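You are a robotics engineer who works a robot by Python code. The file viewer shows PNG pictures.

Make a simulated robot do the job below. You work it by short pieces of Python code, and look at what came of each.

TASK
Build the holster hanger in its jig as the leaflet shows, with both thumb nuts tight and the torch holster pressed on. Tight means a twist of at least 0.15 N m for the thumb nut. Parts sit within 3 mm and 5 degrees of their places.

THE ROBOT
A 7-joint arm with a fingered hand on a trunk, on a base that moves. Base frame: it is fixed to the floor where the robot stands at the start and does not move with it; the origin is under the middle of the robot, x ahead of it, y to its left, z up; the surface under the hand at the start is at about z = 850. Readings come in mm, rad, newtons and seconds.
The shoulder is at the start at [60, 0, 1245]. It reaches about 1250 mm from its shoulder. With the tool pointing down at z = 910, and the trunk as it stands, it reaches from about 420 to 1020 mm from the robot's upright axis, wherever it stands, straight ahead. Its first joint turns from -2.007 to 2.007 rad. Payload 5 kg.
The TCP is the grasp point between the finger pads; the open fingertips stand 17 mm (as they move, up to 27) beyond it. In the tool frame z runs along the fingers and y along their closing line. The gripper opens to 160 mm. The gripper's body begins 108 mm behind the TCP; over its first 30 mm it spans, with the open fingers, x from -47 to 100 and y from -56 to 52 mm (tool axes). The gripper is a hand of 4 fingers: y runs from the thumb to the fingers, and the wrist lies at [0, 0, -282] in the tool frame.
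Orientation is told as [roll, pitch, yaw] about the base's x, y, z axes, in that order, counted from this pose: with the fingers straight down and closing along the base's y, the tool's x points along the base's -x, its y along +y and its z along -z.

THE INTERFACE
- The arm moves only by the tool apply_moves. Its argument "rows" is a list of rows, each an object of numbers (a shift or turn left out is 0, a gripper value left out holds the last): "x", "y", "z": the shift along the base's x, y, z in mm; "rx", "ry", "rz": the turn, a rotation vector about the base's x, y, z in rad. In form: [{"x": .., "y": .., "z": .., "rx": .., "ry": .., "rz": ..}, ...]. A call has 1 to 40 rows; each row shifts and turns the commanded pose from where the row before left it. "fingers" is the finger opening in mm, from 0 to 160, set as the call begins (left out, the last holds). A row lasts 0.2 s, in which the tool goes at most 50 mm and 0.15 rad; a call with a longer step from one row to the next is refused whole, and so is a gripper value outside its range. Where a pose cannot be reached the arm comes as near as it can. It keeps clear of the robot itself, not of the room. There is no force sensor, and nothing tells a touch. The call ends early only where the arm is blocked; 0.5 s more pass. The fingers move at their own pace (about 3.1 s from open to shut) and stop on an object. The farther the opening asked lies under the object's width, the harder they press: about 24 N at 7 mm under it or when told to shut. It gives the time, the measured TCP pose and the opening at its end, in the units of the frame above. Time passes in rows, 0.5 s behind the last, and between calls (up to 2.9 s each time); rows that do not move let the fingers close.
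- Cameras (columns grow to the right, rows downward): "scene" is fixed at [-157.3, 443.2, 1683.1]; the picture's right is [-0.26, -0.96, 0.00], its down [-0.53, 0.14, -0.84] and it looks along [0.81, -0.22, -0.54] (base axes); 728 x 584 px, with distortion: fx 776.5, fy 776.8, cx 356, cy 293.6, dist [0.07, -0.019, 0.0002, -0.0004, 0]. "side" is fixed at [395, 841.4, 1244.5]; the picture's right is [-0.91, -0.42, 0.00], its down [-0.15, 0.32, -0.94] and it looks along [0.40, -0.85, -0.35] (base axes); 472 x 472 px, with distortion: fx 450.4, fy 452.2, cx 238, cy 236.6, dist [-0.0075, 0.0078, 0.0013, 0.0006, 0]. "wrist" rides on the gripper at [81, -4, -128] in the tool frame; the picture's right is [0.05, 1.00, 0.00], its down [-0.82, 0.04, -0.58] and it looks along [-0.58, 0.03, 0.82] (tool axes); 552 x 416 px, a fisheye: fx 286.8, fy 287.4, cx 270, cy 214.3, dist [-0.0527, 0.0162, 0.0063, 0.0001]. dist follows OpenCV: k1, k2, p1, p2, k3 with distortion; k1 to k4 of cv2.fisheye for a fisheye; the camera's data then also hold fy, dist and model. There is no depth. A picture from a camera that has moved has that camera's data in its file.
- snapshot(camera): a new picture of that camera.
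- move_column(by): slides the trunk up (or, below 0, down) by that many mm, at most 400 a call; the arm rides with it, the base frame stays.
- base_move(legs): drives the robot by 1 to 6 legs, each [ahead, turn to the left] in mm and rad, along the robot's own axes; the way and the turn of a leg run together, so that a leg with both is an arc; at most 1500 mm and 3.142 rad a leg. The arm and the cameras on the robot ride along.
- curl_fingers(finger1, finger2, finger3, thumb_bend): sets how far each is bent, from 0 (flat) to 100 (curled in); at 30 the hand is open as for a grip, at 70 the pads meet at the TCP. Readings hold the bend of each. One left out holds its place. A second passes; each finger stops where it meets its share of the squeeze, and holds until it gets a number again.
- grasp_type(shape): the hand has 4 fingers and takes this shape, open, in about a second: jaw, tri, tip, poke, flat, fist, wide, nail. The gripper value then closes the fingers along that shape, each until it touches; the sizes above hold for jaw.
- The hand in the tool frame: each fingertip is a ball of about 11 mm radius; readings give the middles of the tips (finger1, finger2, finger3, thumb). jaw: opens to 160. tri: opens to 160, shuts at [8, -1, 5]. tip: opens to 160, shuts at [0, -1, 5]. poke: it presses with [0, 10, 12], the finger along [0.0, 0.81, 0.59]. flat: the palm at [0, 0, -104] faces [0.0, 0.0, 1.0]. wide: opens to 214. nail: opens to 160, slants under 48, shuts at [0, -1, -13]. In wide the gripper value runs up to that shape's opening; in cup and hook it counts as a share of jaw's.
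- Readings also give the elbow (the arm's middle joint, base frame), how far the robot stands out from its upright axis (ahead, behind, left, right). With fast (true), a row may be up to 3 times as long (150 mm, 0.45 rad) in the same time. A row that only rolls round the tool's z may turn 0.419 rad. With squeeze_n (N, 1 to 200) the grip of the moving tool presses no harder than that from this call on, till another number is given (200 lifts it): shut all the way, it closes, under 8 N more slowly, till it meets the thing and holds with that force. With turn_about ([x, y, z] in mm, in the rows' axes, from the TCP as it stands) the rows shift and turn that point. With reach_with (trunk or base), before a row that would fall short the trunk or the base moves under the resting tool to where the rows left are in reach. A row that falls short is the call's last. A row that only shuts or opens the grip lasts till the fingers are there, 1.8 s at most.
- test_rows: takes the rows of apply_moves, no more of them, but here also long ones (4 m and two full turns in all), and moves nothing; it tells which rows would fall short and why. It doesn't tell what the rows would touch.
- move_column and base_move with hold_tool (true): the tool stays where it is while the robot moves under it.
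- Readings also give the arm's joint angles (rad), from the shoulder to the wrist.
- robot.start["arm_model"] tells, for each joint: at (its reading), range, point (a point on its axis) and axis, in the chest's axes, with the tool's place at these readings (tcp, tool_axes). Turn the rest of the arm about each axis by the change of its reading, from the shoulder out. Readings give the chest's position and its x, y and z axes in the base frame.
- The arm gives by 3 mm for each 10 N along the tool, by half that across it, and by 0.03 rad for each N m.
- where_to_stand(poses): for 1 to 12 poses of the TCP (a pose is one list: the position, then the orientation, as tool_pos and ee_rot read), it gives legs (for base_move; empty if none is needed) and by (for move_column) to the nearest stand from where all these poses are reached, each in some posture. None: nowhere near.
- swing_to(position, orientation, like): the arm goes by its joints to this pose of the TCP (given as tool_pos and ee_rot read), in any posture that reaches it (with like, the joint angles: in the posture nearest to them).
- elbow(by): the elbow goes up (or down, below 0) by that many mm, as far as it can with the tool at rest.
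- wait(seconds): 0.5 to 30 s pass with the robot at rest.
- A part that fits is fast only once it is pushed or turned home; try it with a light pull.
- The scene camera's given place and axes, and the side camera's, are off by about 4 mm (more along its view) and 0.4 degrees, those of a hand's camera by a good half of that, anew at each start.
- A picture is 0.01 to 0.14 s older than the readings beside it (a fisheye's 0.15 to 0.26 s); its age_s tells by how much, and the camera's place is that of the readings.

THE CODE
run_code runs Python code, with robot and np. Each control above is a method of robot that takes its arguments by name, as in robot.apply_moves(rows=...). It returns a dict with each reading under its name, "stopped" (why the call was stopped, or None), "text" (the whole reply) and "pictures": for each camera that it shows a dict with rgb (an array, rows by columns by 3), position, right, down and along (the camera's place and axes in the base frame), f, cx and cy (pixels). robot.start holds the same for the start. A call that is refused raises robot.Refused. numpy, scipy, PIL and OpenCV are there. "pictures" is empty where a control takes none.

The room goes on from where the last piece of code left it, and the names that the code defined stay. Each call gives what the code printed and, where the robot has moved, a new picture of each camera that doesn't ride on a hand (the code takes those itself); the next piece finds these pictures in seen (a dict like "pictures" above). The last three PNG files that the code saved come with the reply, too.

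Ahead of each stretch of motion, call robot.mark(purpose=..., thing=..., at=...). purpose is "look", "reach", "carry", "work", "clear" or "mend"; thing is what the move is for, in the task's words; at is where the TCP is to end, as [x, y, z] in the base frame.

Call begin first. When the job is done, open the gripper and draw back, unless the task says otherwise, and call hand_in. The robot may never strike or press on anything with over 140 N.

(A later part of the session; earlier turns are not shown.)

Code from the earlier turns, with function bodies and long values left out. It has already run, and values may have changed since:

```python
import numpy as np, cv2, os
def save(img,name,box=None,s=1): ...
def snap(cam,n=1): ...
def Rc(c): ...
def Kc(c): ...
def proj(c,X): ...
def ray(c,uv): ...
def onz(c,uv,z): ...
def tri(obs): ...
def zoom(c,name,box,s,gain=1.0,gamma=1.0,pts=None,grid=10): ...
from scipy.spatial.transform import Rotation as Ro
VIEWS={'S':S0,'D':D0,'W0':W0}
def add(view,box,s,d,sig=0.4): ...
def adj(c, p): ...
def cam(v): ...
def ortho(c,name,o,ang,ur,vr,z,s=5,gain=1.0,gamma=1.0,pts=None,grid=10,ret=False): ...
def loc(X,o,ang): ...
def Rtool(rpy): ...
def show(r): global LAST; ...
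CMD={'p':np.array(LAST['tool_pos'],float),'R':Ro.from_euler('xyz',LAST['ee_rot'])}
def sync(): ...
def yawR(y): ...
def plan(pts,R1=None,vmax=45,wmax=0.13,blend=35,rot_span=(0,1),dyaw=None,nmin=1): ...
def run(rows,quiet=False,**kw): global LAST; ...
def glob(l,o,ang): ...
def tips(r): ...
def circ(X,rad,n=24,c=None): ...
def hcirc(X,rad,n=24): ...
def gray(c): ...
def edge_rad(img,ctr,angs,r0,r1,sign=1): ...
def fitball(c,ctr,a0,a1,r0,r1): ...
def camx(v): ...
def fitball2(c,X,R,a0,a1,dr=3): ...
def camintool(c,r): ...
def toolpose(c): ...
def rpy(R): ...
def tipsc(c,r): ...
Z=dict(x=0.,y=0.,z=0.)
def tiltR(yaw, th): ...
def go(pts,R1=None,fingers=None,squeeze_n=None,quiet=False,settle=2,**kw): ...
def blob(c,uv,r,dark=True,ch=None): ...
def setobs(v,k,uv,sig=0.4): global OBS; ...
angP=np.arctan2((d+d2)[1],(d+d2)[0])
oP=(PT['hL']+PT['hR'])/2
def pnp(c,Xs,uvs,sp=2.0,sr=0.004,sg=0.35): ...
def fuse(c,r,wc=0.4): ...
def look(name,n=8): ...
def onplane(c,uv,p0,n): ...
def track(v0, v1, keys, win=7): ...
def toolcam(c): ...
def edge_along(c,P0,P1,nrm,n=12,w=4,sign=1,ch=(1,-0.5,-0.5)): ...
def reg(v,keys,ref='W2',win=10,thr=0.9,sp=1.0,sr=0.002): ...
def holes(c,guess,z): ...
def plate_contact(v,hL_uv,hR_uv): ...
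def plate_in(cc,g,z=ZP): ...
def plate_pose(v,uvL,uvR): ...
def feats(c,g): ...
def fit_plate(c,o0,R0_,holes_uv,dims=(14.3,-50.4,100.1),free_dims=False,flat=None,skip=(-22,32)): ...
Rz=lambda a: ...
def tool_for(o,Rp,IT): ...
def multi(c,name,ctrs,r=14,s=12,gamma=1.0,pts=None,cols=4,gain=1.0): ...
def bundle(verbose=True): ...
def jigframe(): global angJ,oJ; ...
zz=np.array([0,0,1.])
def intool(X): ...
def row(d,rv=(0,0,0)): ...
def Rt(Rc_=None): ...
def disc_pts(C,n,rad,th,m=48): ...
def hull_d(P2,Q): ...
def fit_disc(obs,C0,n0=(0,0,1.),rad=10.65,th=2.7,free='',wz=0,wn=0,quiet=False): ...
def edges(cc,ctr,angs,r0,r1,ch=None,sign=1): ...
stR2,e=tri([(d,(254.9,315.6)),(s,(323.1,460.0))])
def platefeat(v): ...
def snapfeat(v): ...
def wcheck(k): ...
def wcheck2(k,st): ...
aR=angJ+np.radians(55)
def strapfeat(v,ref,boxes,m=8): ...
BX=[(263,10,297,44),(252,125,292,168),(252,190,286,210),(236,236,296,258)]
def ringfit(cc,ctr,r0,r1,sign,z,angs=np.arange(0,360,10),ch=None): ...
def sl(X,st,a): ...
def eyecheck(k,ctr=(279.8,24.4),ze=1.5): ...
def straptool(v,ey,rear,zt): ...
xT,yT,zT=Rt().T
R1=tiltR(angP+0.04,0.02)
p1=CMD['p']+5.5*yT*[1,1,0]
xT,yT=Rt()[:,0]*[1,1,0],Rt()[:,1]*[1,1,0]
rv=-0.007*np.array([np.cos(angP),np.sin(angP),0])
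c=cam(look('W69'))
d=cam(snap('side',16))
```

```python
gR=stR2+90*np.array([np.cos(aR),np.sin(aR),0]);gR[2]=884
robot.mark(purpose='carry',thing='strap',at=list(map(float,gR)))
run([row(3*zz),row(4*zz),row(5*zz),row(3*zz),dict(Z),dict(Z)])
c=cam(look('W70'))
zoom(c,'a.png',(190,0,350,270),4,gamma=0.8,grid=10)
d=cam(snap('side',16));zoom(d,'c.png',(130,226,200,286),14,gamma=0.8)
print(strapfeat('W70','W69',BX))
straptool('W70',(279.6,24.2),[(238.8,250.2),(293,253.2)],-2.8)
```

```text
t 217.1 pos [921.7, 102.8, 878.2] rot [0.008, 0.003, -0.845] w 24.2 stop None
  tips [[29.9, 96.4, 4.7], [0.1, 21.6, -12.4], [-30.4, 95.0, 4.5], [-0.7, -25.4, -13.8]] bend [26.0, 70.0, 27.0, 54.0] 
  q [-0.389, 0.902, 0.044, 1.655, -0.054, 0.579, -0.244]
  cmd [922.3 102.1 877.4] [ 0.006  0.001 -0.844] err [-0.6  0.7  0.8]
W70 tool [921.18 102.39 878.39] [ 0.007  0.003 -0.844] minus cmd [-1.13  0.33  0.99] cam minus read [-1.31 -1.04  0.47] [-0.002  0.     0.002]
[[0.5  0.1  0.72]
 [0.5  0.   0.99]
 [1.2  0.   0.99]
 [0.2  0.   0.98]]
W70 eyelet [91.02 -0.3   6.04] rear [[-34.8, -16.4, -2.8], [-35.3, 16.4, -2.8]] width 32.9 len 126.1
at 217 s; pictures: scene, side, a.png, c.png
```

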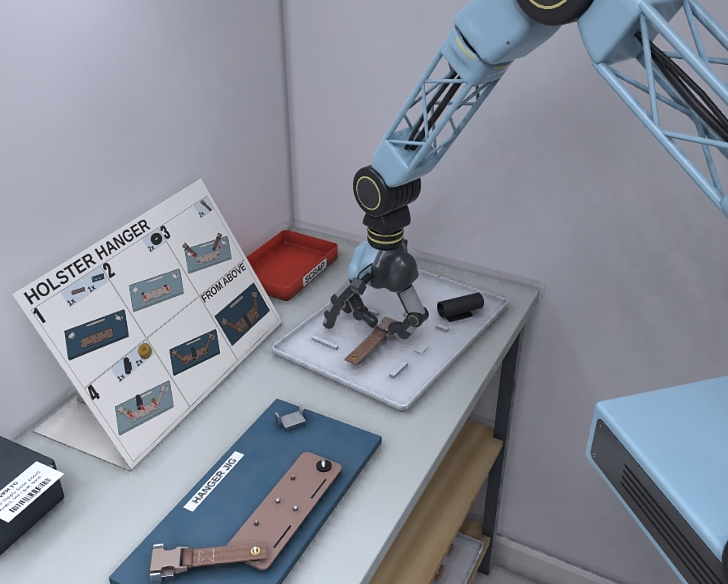

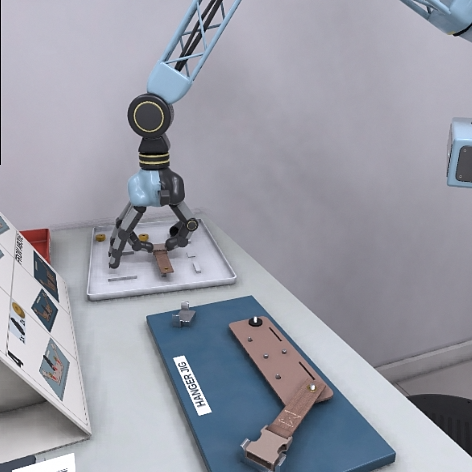

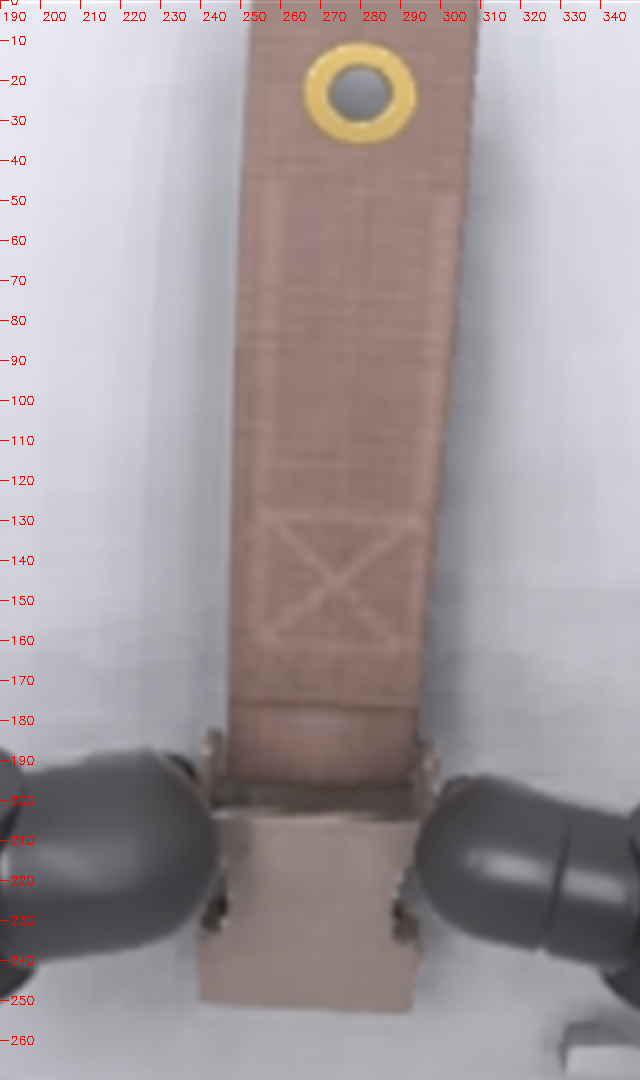

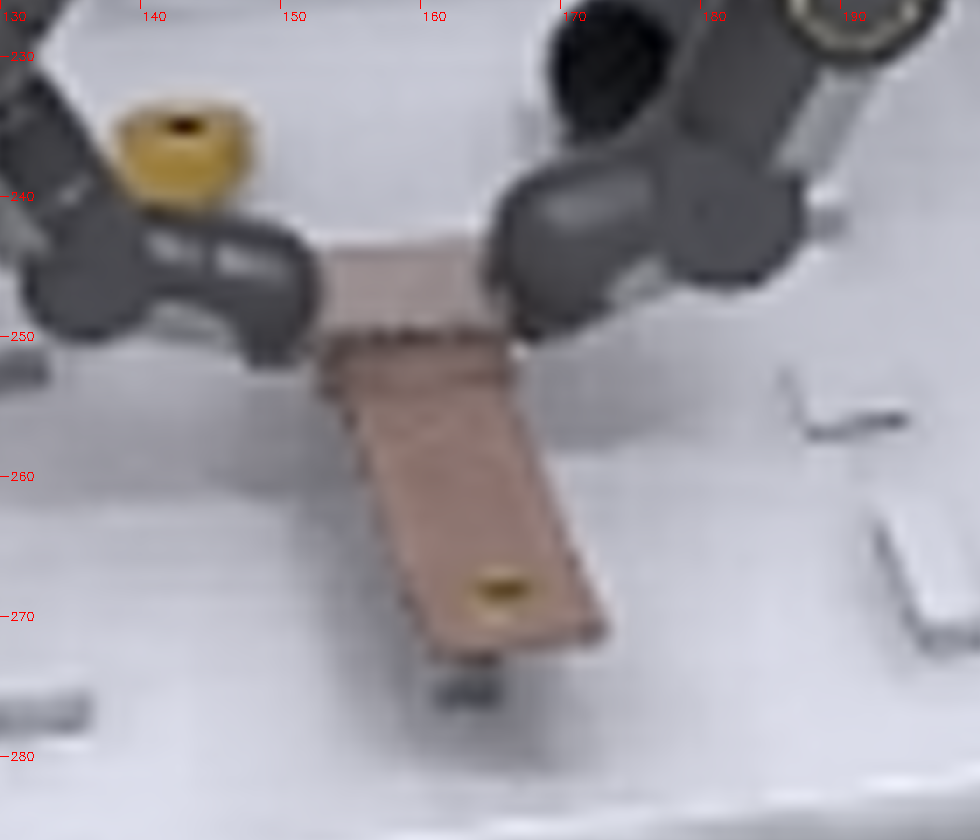

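```python
eT=np.array([91.0,-0.3,1.5])
R1=yawR(aR-0.004-0.002)*Ro.from_euler('x',0.006)
p1=stR2-Rt(R1)@eT;p1[2]=900
rows=plan([CMD['p']+[-4,4,48],p1+[20,-20,28],p1+[0,0,8]],R1,rot_span=(0.08,0.9),blend=35,vmax=40)+[row(-5*zz),row(-3*zz)]+[dict(Z)]*3
print(len(rows),p1);run(rows)
c,off=eyecheck('71',(280,23))
print(strapfeat('W71','W70',BX))
zoom(c,'a.png',(190,0,350,290),3.6,gamma=0.8,grid=10)
d=cam(snap('side',16));zoom(d,'c.png',(150,265,280,350),8,gamma=0.8)
```

```text
17 [716.242 297.361 900.   ]
t 220.6 pos [715.1, 297.4, 901.0] rot [0.012, -0.002, 0.201] w 22.9 stop None
  tips [[30.3, 93.7, 4.4], [-0.6, 23.1, -11.6], [-30.4, 95.0, 4.5], [0.0, -24.1, -13.8]] bend [27.0, 69.0, 27.0, 55.0] 
  q [-0.632, 0.827, 0.262, 1.803, -0.356, 0.548, -0.635]
  cmd [716.2 297.4 900. ] [0.006 0.    0.2  ] err [-1.1  0.   1. ]
W71 tool [715.02 297.69 901.45] [ 0.012 -0.001  0.203] minus cmd [-1.22  0.32  1.45] cam minus read [-0.2   0.71  1.13] [-0.     0.001  0.003]
eyelet [280.6  24.7] [91.05  0.21  6.1 ] stud [280.5  28. ] [89.95  0.66  2.35] stud-eyelet [-1.1   0.45]
[[ 1.2   0.5   0.82]
 [ 1.   -0.2   0.96]
 [ 6.1   0.1   0.97]
 [-4.6  -6.5   0.36]]
at 221 s; pictures: scene, side, b.png, a.png, c.png
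```

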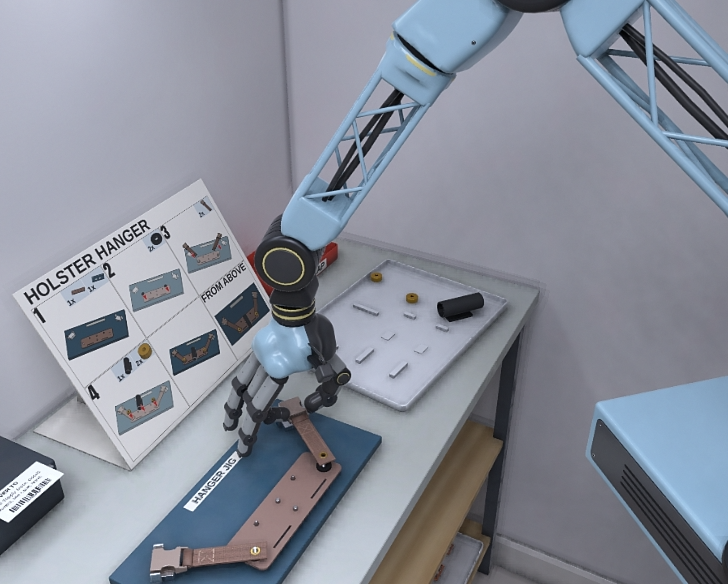

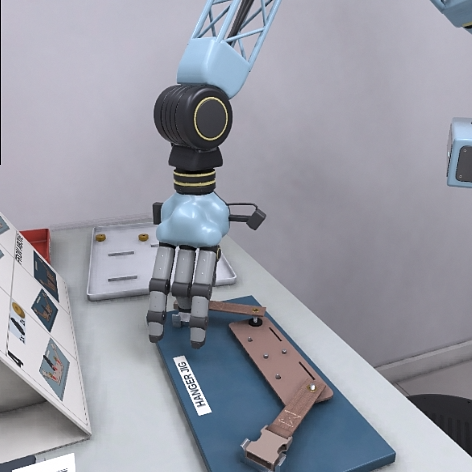

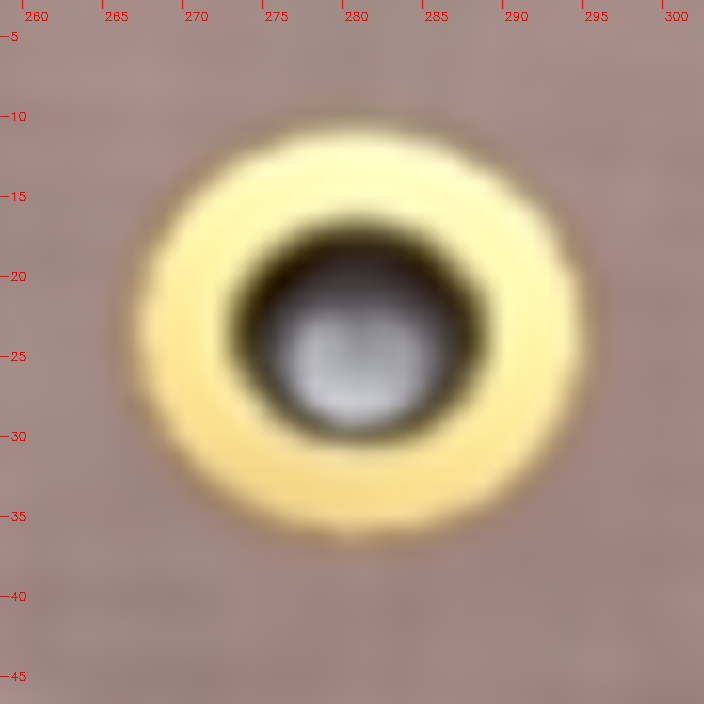

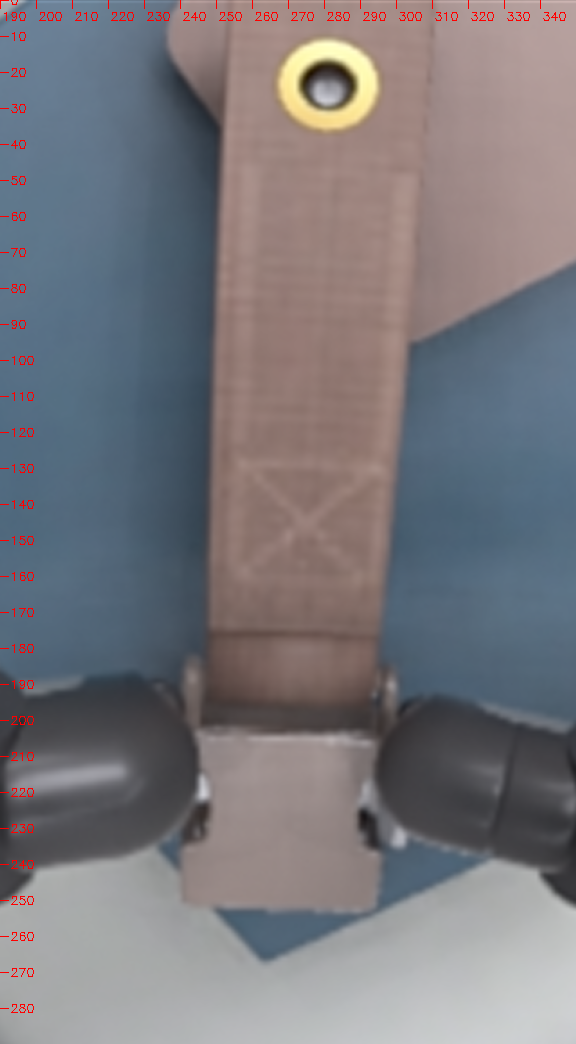

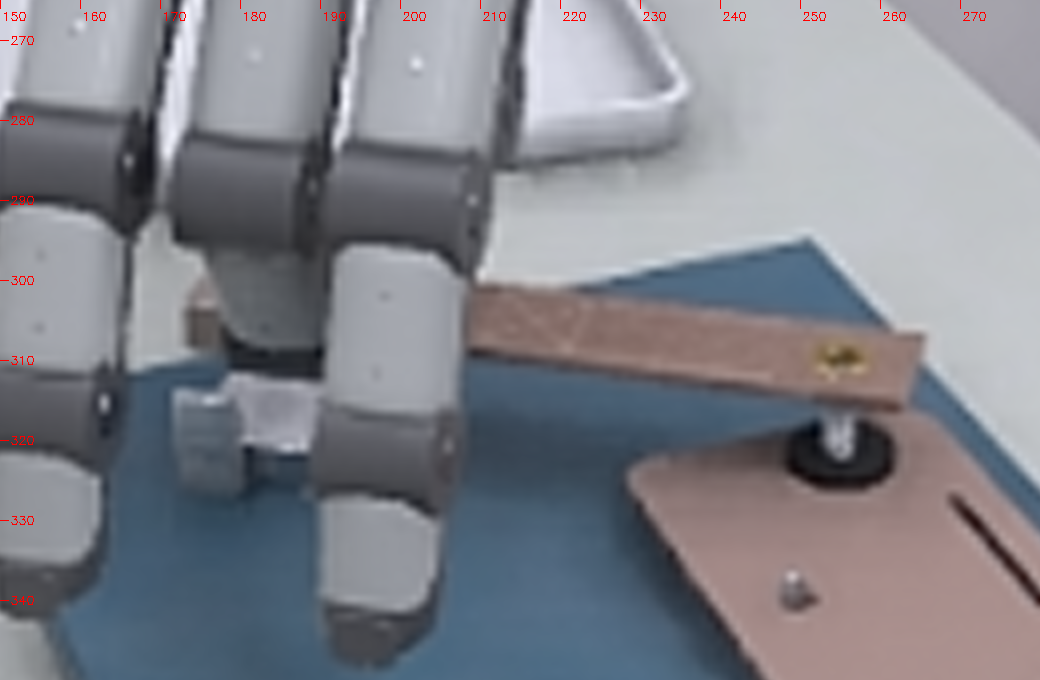

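```python
tc=toolcam(VIEWS['W71']);p,R=toolpose(VIEWS['W71'])
print(onz(tc,(281,25.7),12.8),onz(tc,(302.2,233),13.4))
xT,yT=Rt()[:,0]*[1,1,0],Rt()[:,1]*[1,1,0]
run([row(-0.45*xT+0.3*yT-2.5*zz),row(-0.2*xT+0.15*yT-2.8*zz),row(-1.7*zz),dict(Z),dict(Z),dict(Z)])
c,off=eyecheck('72',(280,23))
zoom(c,'a.png',(220,170,320,270),8,gamma=0.8,grid=10)
s=cam(snap('scene',10));zoom(s,'c.png',(260,385,350,480),9,gamma=0.8)
```

```text
[[90.509  0.602 12.8  ]] [[-32.354  23.114  13.4  ]]
t 221.9 pos [715.2, 298.4, 893.5] rot [0.012, -0.002, 0.201] w 22.9 stop None
  tips [[30.3, 93.7, 4.4], [-0.6, 23.1, -11.6], [-30.4, 95.0, 4.5], [0.0, -24.1, -13.8]] bend [27.0, 69.0, 27.0, 55.0] 
  q [-0.637, 0.84, 0.257, 1.799, -0.36, 0.539, -0.632]
  cmd [716.8 297.9 893. ] [0.006 0.    0.2  ] err [-1.6  0.5  0.5]
W72 tool [714.96 298.46 894.2 ] [ 0.012 -0.001  0.202] minus cmd [-1.83  0.53  1.2 ] cam minus read [-0.59  0.16  1.74] [0.001 0.001 0.002]
eyelet [281.6  25.3] [91.05  0.47  6.1 ] stud [279.2  23.6] [91.12 -0.42  2.03] stud-eyelet [ 0.07 -0.89]
at 222 s; pictures: scene, side, b.png, a.png, c.png
```

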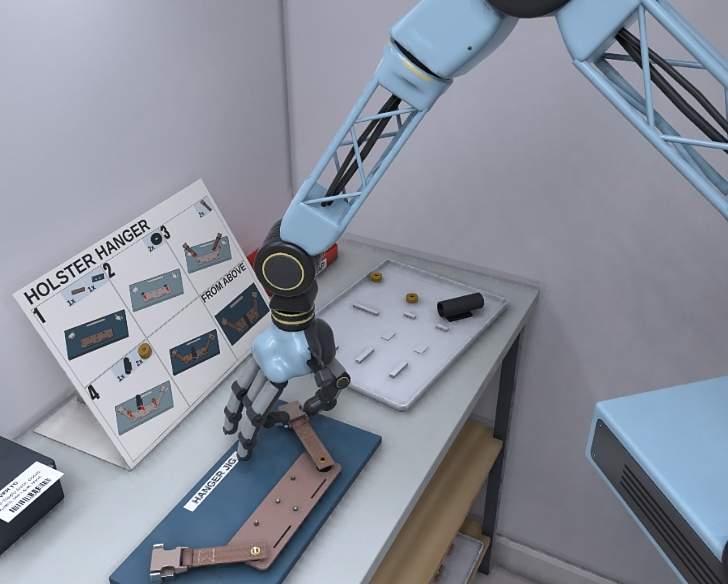

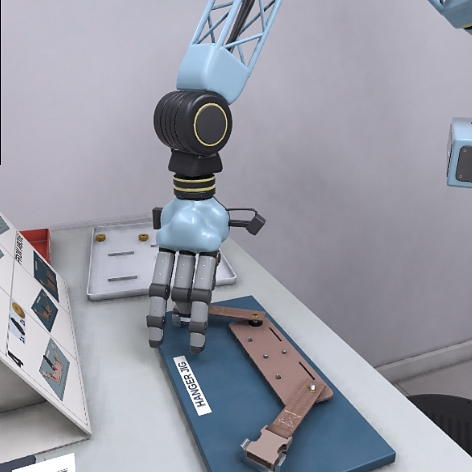

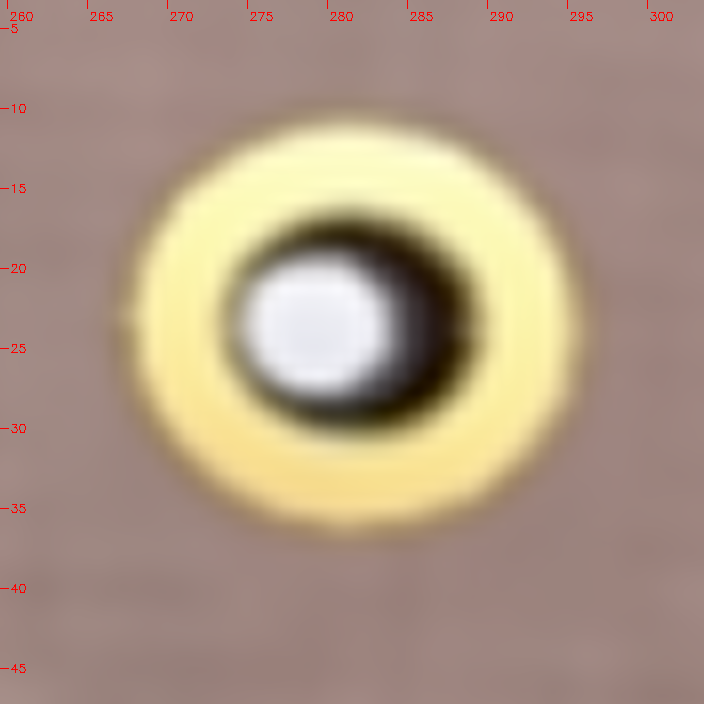

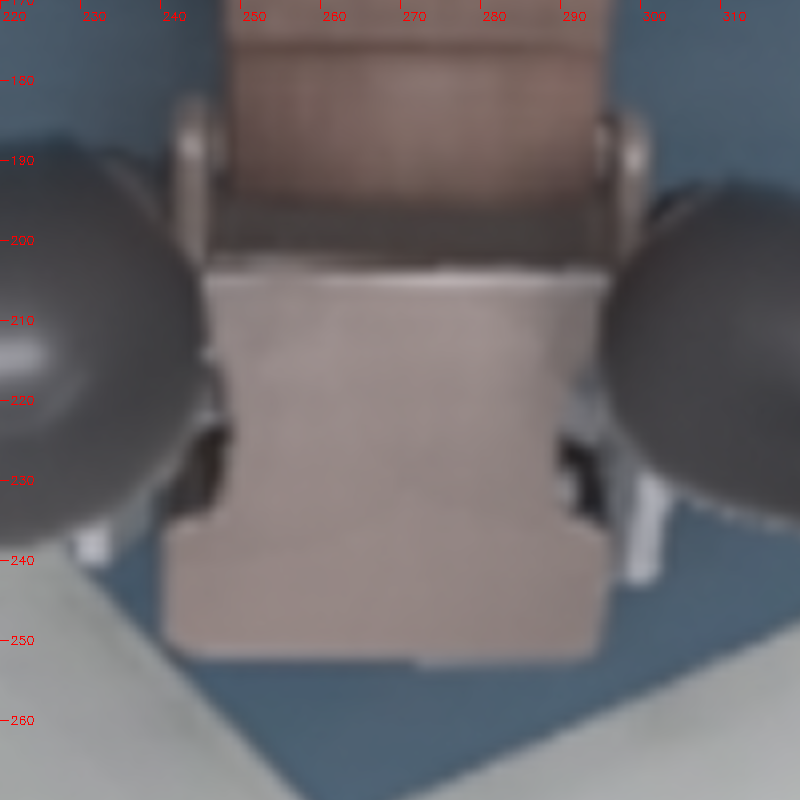

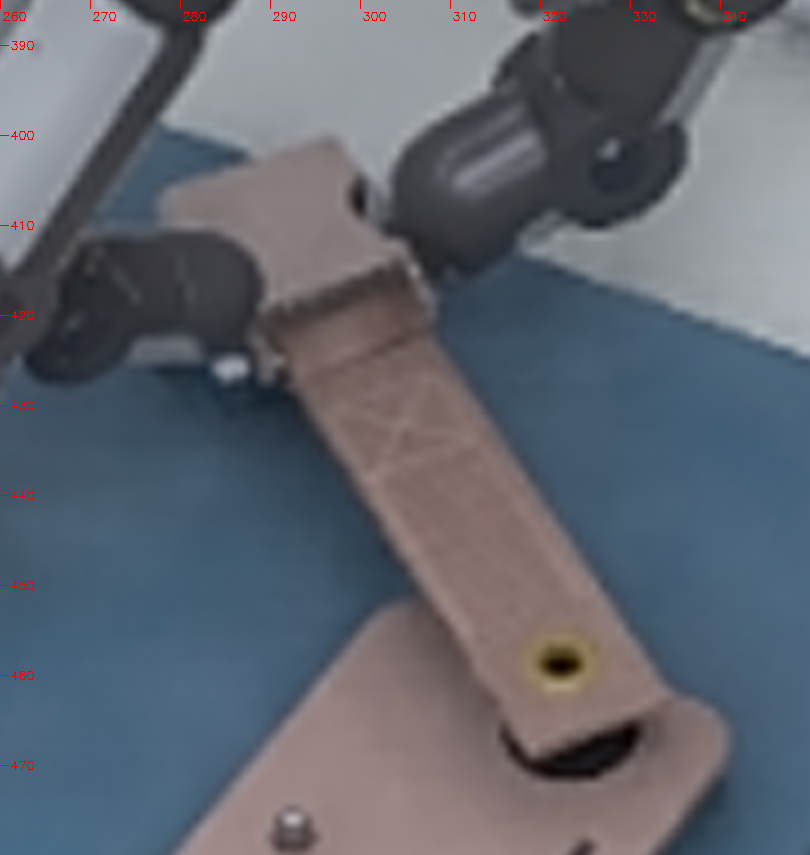

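```python
run([row(-0.85*yT-0.2*zz),row(-0.9*zz),row(-1.2*zz),row(-1.0*zz),dict(Z),dict(Z),dict(Z)])
c,off=eyecheck('73',(281,23))
print(strapfeat('W73','W72',BX))
```

```text
t 223.4 pos [716.0, 297.1, 890.6] rot [0.012, -0.002, 0.201] w 23.0 stop None
  tips [[30.3, 93.7, 4.4], [-0.6, 23.1, -11.6], [-30.4, 95.0, 4.5], [0.0, -24.1, -13.8]] bend [27.0, 69.0, 27.0, 55.0] 
  q [-0.635, 0.845, 0.255, 1.799, -0.361, 0.534, -0.632]
  cmd [717.  297.1 889.7] [0.006 0.    0.2  ] err [-1.   0.   0.9]
W73 tool [715.94 297.6  891.01] [ 0.013 -0.002  0.202] minus cmd [-1.01  0.51  1.31] cam minus read [-0.14  1.26  1.04] [ 0.001 -0.     0.001]
eyelet [281.2  25.6] [91.03  0.46  6.1 ] stud [283.4  22.6] [91.38  1.17  2.03] stud-eyelet [0.35 0.71]
[[ 0.7  -0.1   0.67]
 [-0.1   0.    1.  ]
 [-0.1   0.    1.  ]
 [-0.1   0.1   0.98]]
at 223 s; pictures: scene, side, b.png
```

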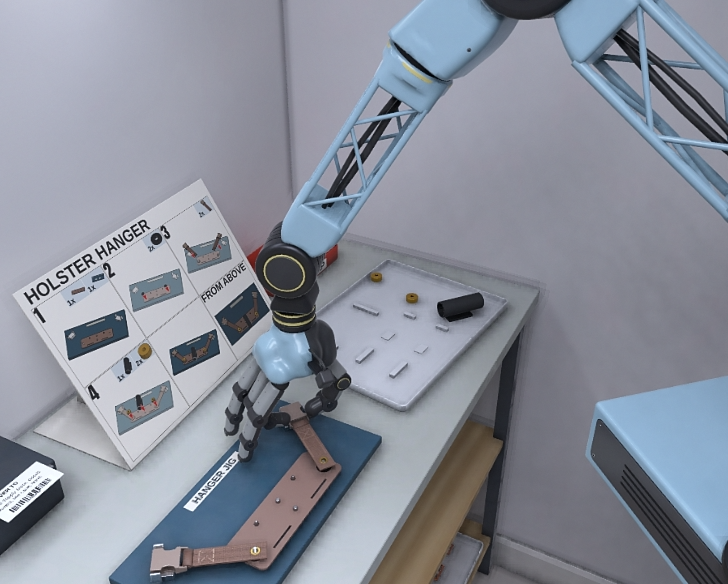

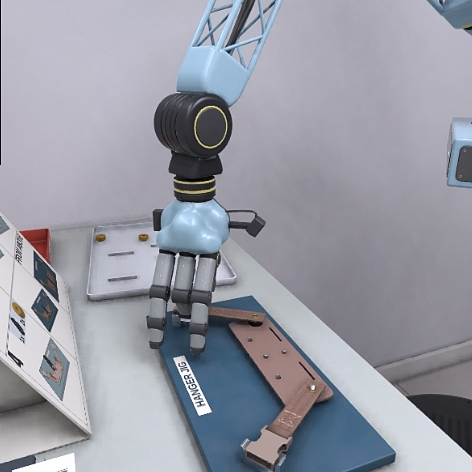

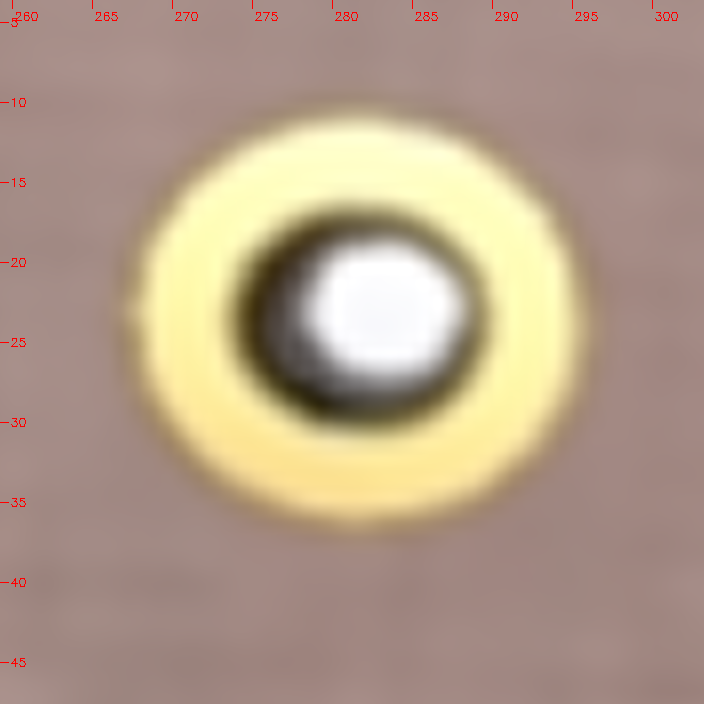

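```python
run([row(0.2*xT+0.35*yT-1.2*zz),row(-1.8*zz),row(-1.8*zz),row(-1.6*zz),row(-1.0*zz),dict(Z),dict(Z)])
c,off=eyecheck('74',(281,23))
print(strapfeat('W74','W72',BX))
zoom(c,'a.png',(220,170,320,270),8,gamma=0.8,grid=10)
s=cam(snap('scene',10));zoom(s,'c.png',(260,385,350,480),9,gamma=0.8)
```

```text
t 224.9 pos [717.0, 296.5, 882.8] rot [0.012, -0.002, 0.201] w 23.0 stop None
  tips [[30.3, 93.7, 4.4], [-0.6, 23.1, -11.6], [-30.4, 95.0, 4.5], [0.0, -24.1, -13.8]] bend [27.0, 69.0, 27.0, 55.0] 
  q [-0.639, 0.857, 0.251, 1.796, -0.365, 0.525, -0.63]
  cmd [716.7 297.4 882.3] [0.006 0.    0.2  ] err [ 0.3 -0.9  0.5]
W74 tool [716.74 296.81 883.26] [ 0.01  -0.002  0.202] minus cmd [ 0.05 -0.59  0.96] cam minus read [-0.66  0.78  1.16] [-0.003  0.001  0.002]
eyelet [281.5  24.2] [91.07  0.51  6.08] stud [282.8  21.9] [91.3   0.72  2.03] stud-eyelet [0.23 0.21]
[[ 0.7  -0.4   0.67]
 [-0.2   0.2   1.  ]
 [-0.5   0.    1.  ]
 [-0.8   0.1   0.86]]
at 225 s; pictures: scene, side, b.png, a.png, c.png
```

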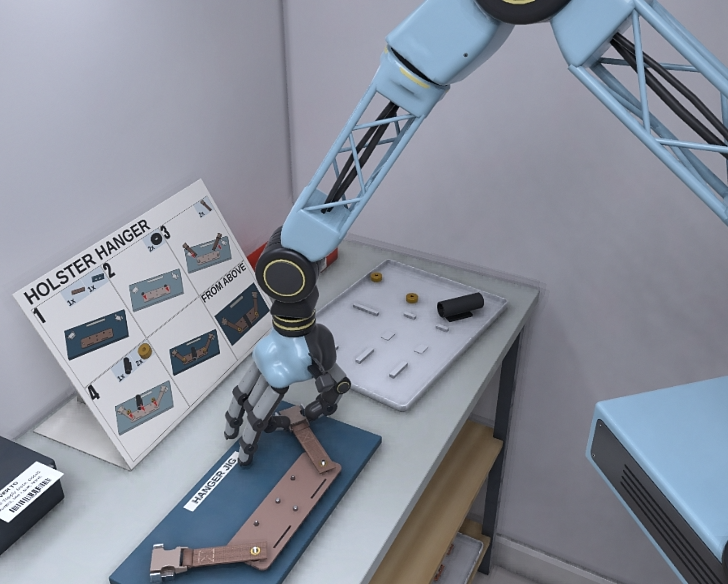

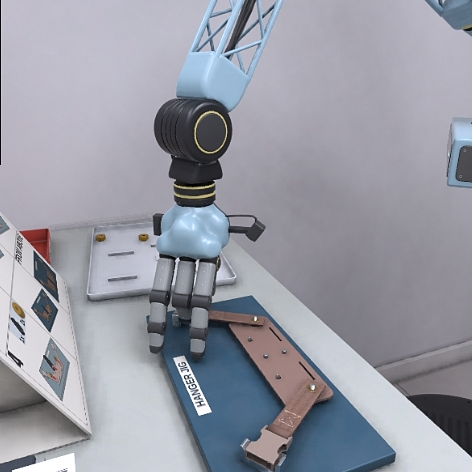

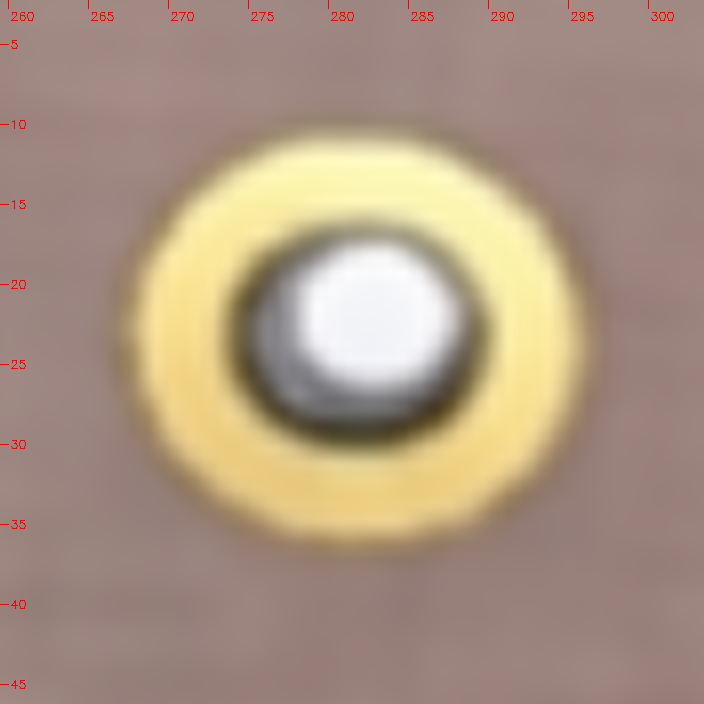

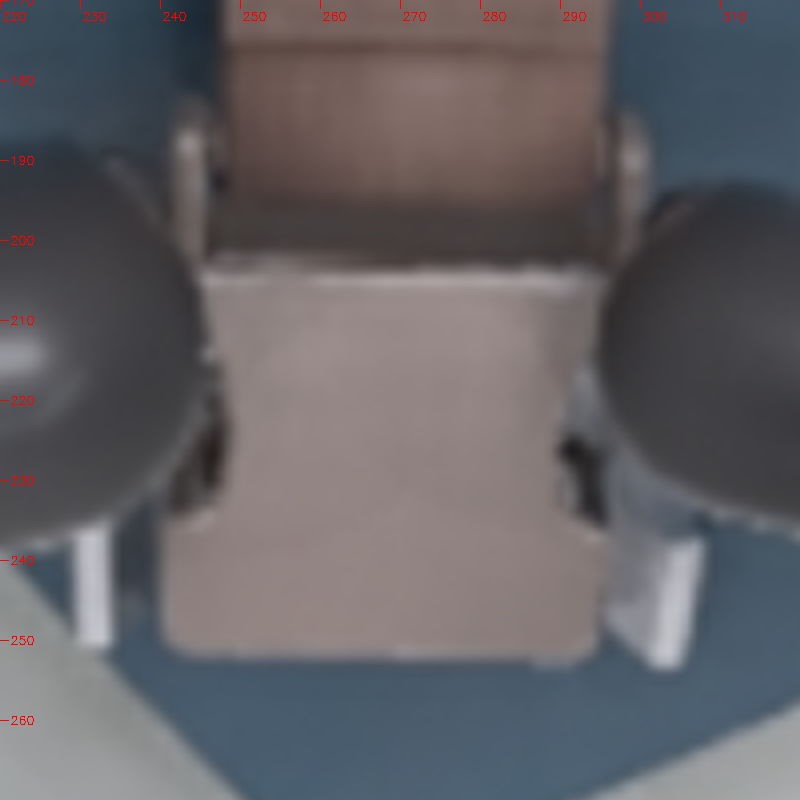

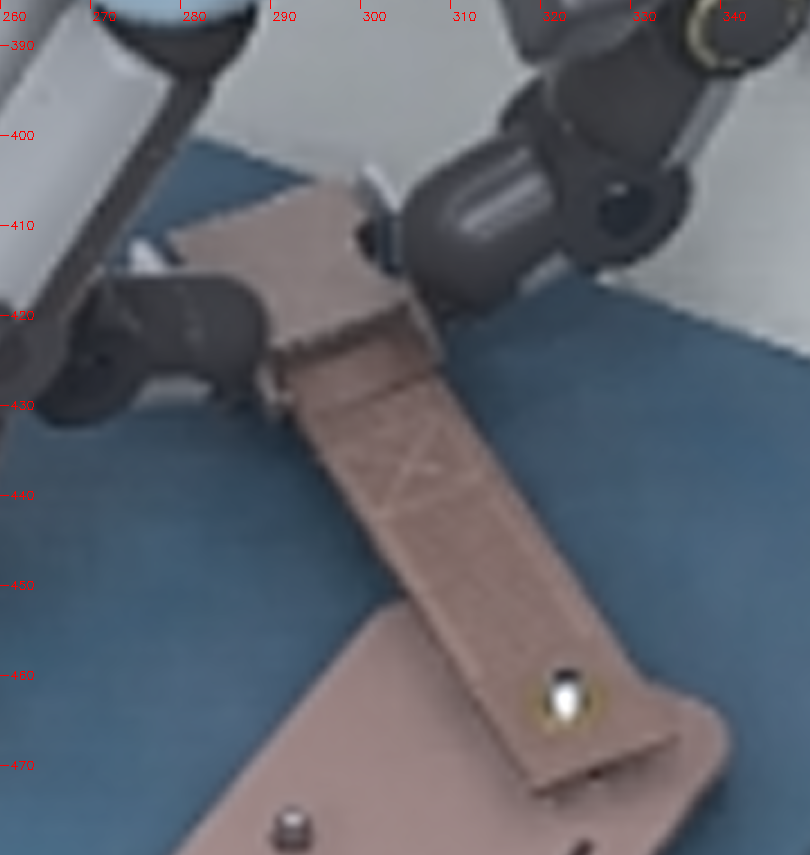

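```python
robot.mark(purpose='clear',thing='strap',at=list(map(float,CMD['p']+20*zz)))
run([row(-0.5*zz),dict(Z),row(3*zz),row(8*zz),row(12*zz)],fingers=32)
c45=cam('W45');n1=onz(c45,blob(c45,(308.5,61),10),866.3)[0];print(loc(n1,oP,angP),loc(onz(cam('W44'),blob(cam('W44'),(299,51),8),866.3)[0],oP,angP))
R1=tiltR(angP+np.radians(110),0.02)
p1=n1-Rt(R1)@np.array([0,-1,0]);p1[2]=880
robot.mark(purpose='reach',thing='thumb nut',at=[float(p1[0]),float(p1[1]),863.0])
go([CMD['p']+[8,-8,30],p1+[-15,15,48],p1],R1,fingers=24,rot_span=(0.05,0.9),blend=35,settle=3)
c=cam(look('W75'));p,R=toolpose(VIEWS['W75'])
zoom(c,'a.png',(0,0,552,416),2,gamma=0.8,grid=50)
zoom(c,'b.png',(225,140,315,230),10,gamma=0.9,grid=10)
VIEWS['D75']=snap('side',16);VIEWS['S75']=snap('scene',16)
zoom(cam('D75'),'c.png',(160,290,345,472),5,gamma=0.8)
```

```text
t 227.2 pos [718.0, 299.3, 907.0] rot [0.004, 0.001, 0.204] w 32.3 stop None
  tips [[29.9, 123.9, -14.6], [0.1, 27.0, -11.2], [-29.9, 125.3, -14.8], [0.3, -29.1, -13.7]] bend [2.0, 67.0, 1.0, 52.0] 
  q [-0.634, 0.824, 0.264, 1.794, -0.356, 0.567, -0.635]
  cmd [716.7 297.4 904.8] [0.006 0.    0.2  ] err [1.3 1.9 2.2]
[145.789 -70.664 866.3  ] [145.162 -70.577 866.3  ]
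t 230.5 pos [1029.4, 8.3, 881.3] rot [0.025, 0.0, 1.036] w 24.5 stop None
  tips [[29.8, 122.2, -12.7], [-0.2, 21.8, -12.2], [-29.9, 125.3, -14.8], [0.6, -23.8, -14.7]] bend [2.0, 70.0, 1.0, 55.0] 
  q [0.059, 1.073, 0.503, 1.407, -0.585, 0.829, -1.96]
  cmd [1031.3    8.6  880. ] [0.02  0.    1.036] err [-1.9 -0.3  1.3]
W75 tool [1029.56    8.25  881.31] [ 0.024 -0.001  1.036] minus cmd [-1.76 -0.38  1.31] cam minus read [ 0.41 -0.12  0.03] [-0.002 -0.001  0.   ]
at 231 s; pictures: scene, side, a.png, b.png, c.png
```

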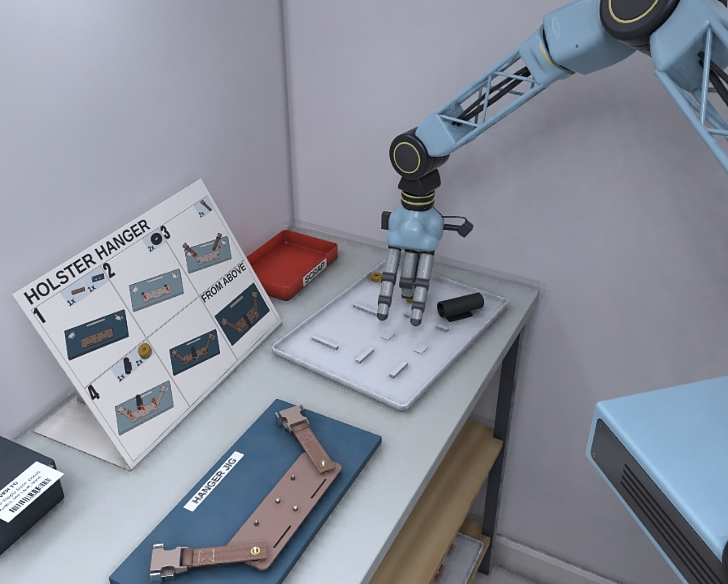

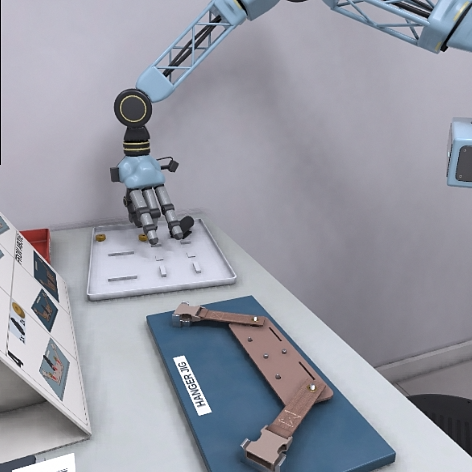

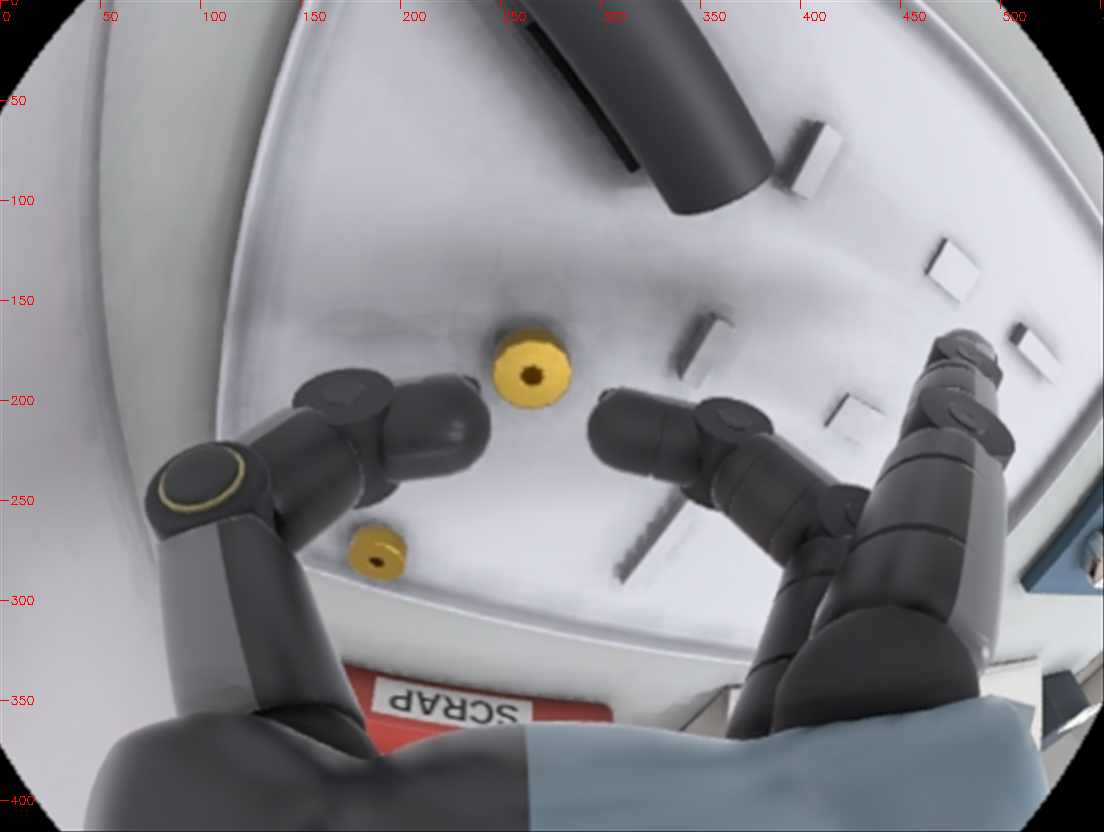

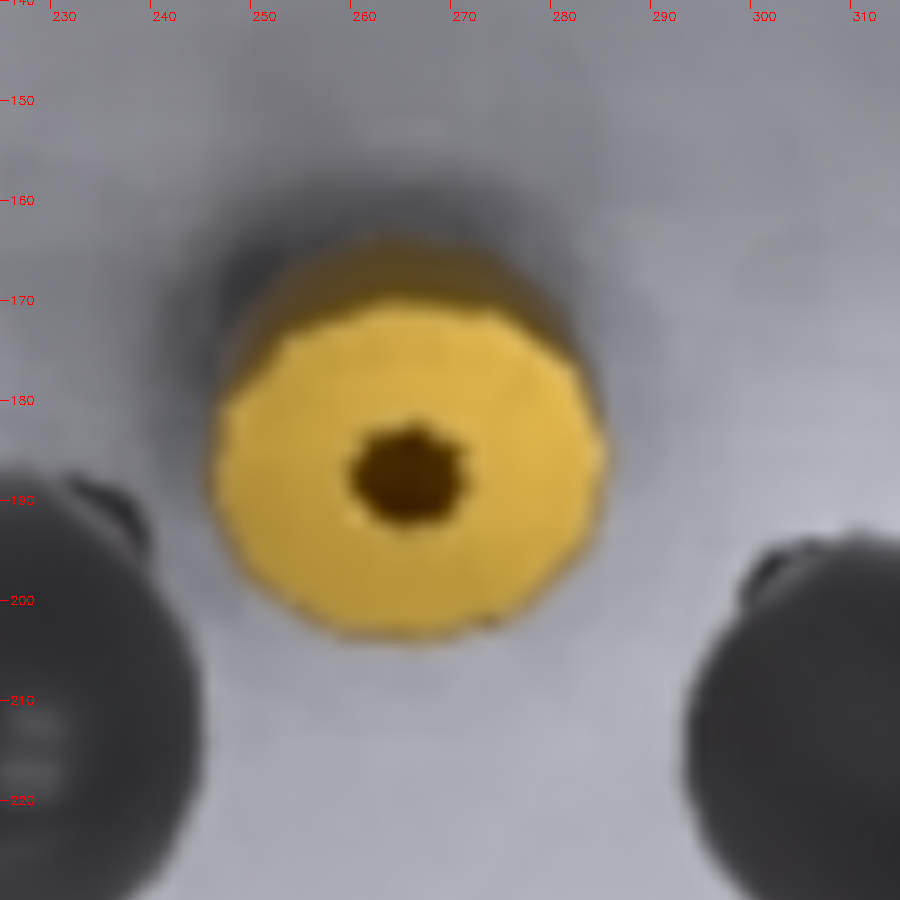

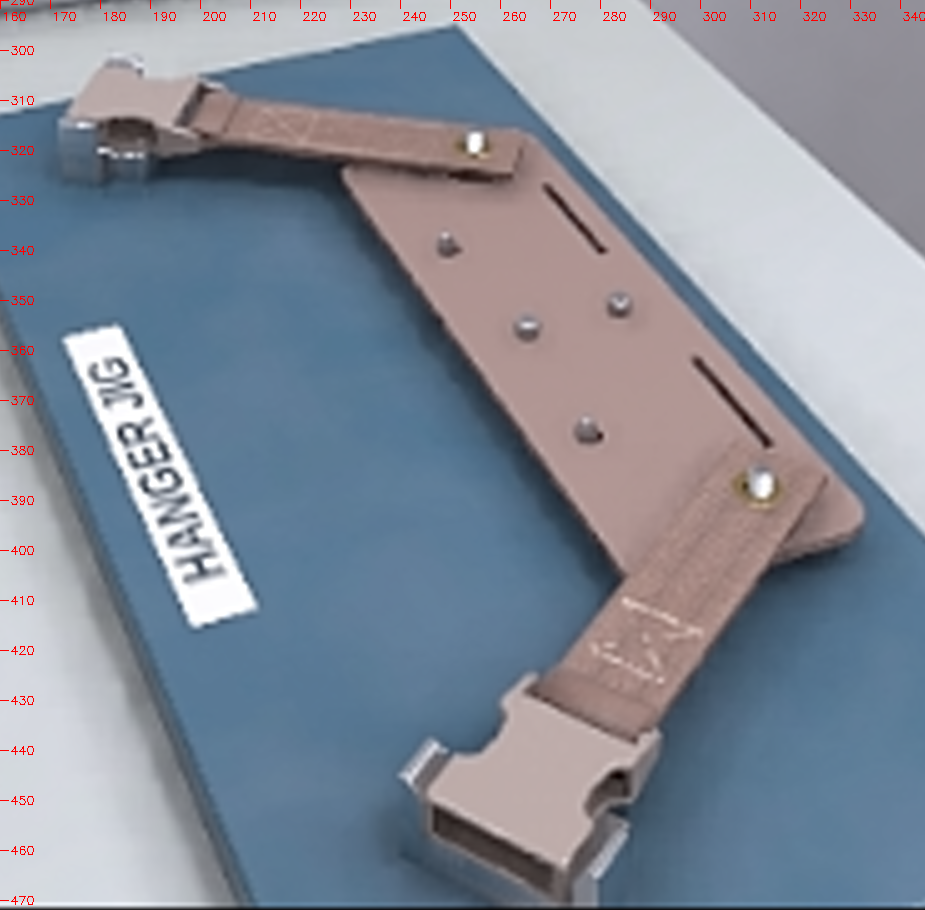

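```python
gold=[1,0.3,-1.3]
obs=[]
for v in ['W44','W45','W75','W54','W53','S68','D68']:
    cc=cam(v);u=proj(cc,n1-5*zz)[0];rp=np.linalg.norm(proj(cc,circ(n1,12,8,cc))-proj(cc,n1),axis=1).mean()
    Q=edges(cc,u,np.arange(0,360,10),rp*0.5,rp*1.45,ch=gold,sign=-1);obs.append((cc,Q))
    C,n,r_,t_=fit_disc([(cc,Q)],n1-5*zz,rad=12,th=10,free='rt',wz=30,wn=100,quiet=True);print(v,loc(C,oP,angP).round(1),round(r_,2),round(t_,2))
C,n,r_,t_=fit_disc(obs,n1-5*zz,rad=12,th=10,free='rt',wn=100);print(loc(C,oP,angP),C[2]+t_/2,C[2]-t_/2)
X,e=tri([(cam('W45'),blob(cam('W45'),(308.5,61),10)),(cam('W75'),(265.8,187.6)),(cam('W44'),blob(cam('W44'),(299,51),8)),(cam('D68'),(143.1,234.9)),(cam('W54'),(289.7,340.2))]);print(loc(X,oP,angP),e)
multi(cam('W45'),'a.png',[(308.5,61),(477,130)],r=35,s=7,cols=2,gamma=0.8)
multi(cam('D68'),'b.png',[(143,237),(100,237)],r=12,s=20,cols=2,gamma=0.8)
multi(cam('W54'),'c.png',[(289.5,336)],r=20,s=20,cols=1,gamma=0.8)
```

```text
W44 [145.5 -70.1 861.3] 11.53 5.35
W45 [146.3 -69.9 861.3] 11.76 2.71
W75 [144.  -68.5 861.3] 11.79 0.0
W54 [143.5 -70.8 861.3] 10.88 8.98
W53 [144.4 -71.4 861.3] 10.91 8.79
S68 [152.6 -68.1 861.3] 10.26 16.68
D68 [144.6 -70.3 861.3] 10.63 9.59
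disc rms px 1.59 r 11.33 t 8.71
[145.578 -70.209 860.639] 864.995402576435 856.2825538504449
[145.28  -70.543 865.413] [array([-0.02, -1.34]), array([-0.58, -0.02]), array([-0.1 ,  0.13]), array([-0.15,  0.21]), array([-0.39,  0.6 ])]
at 231 s; pictures: a.png, b.png, c.png
```

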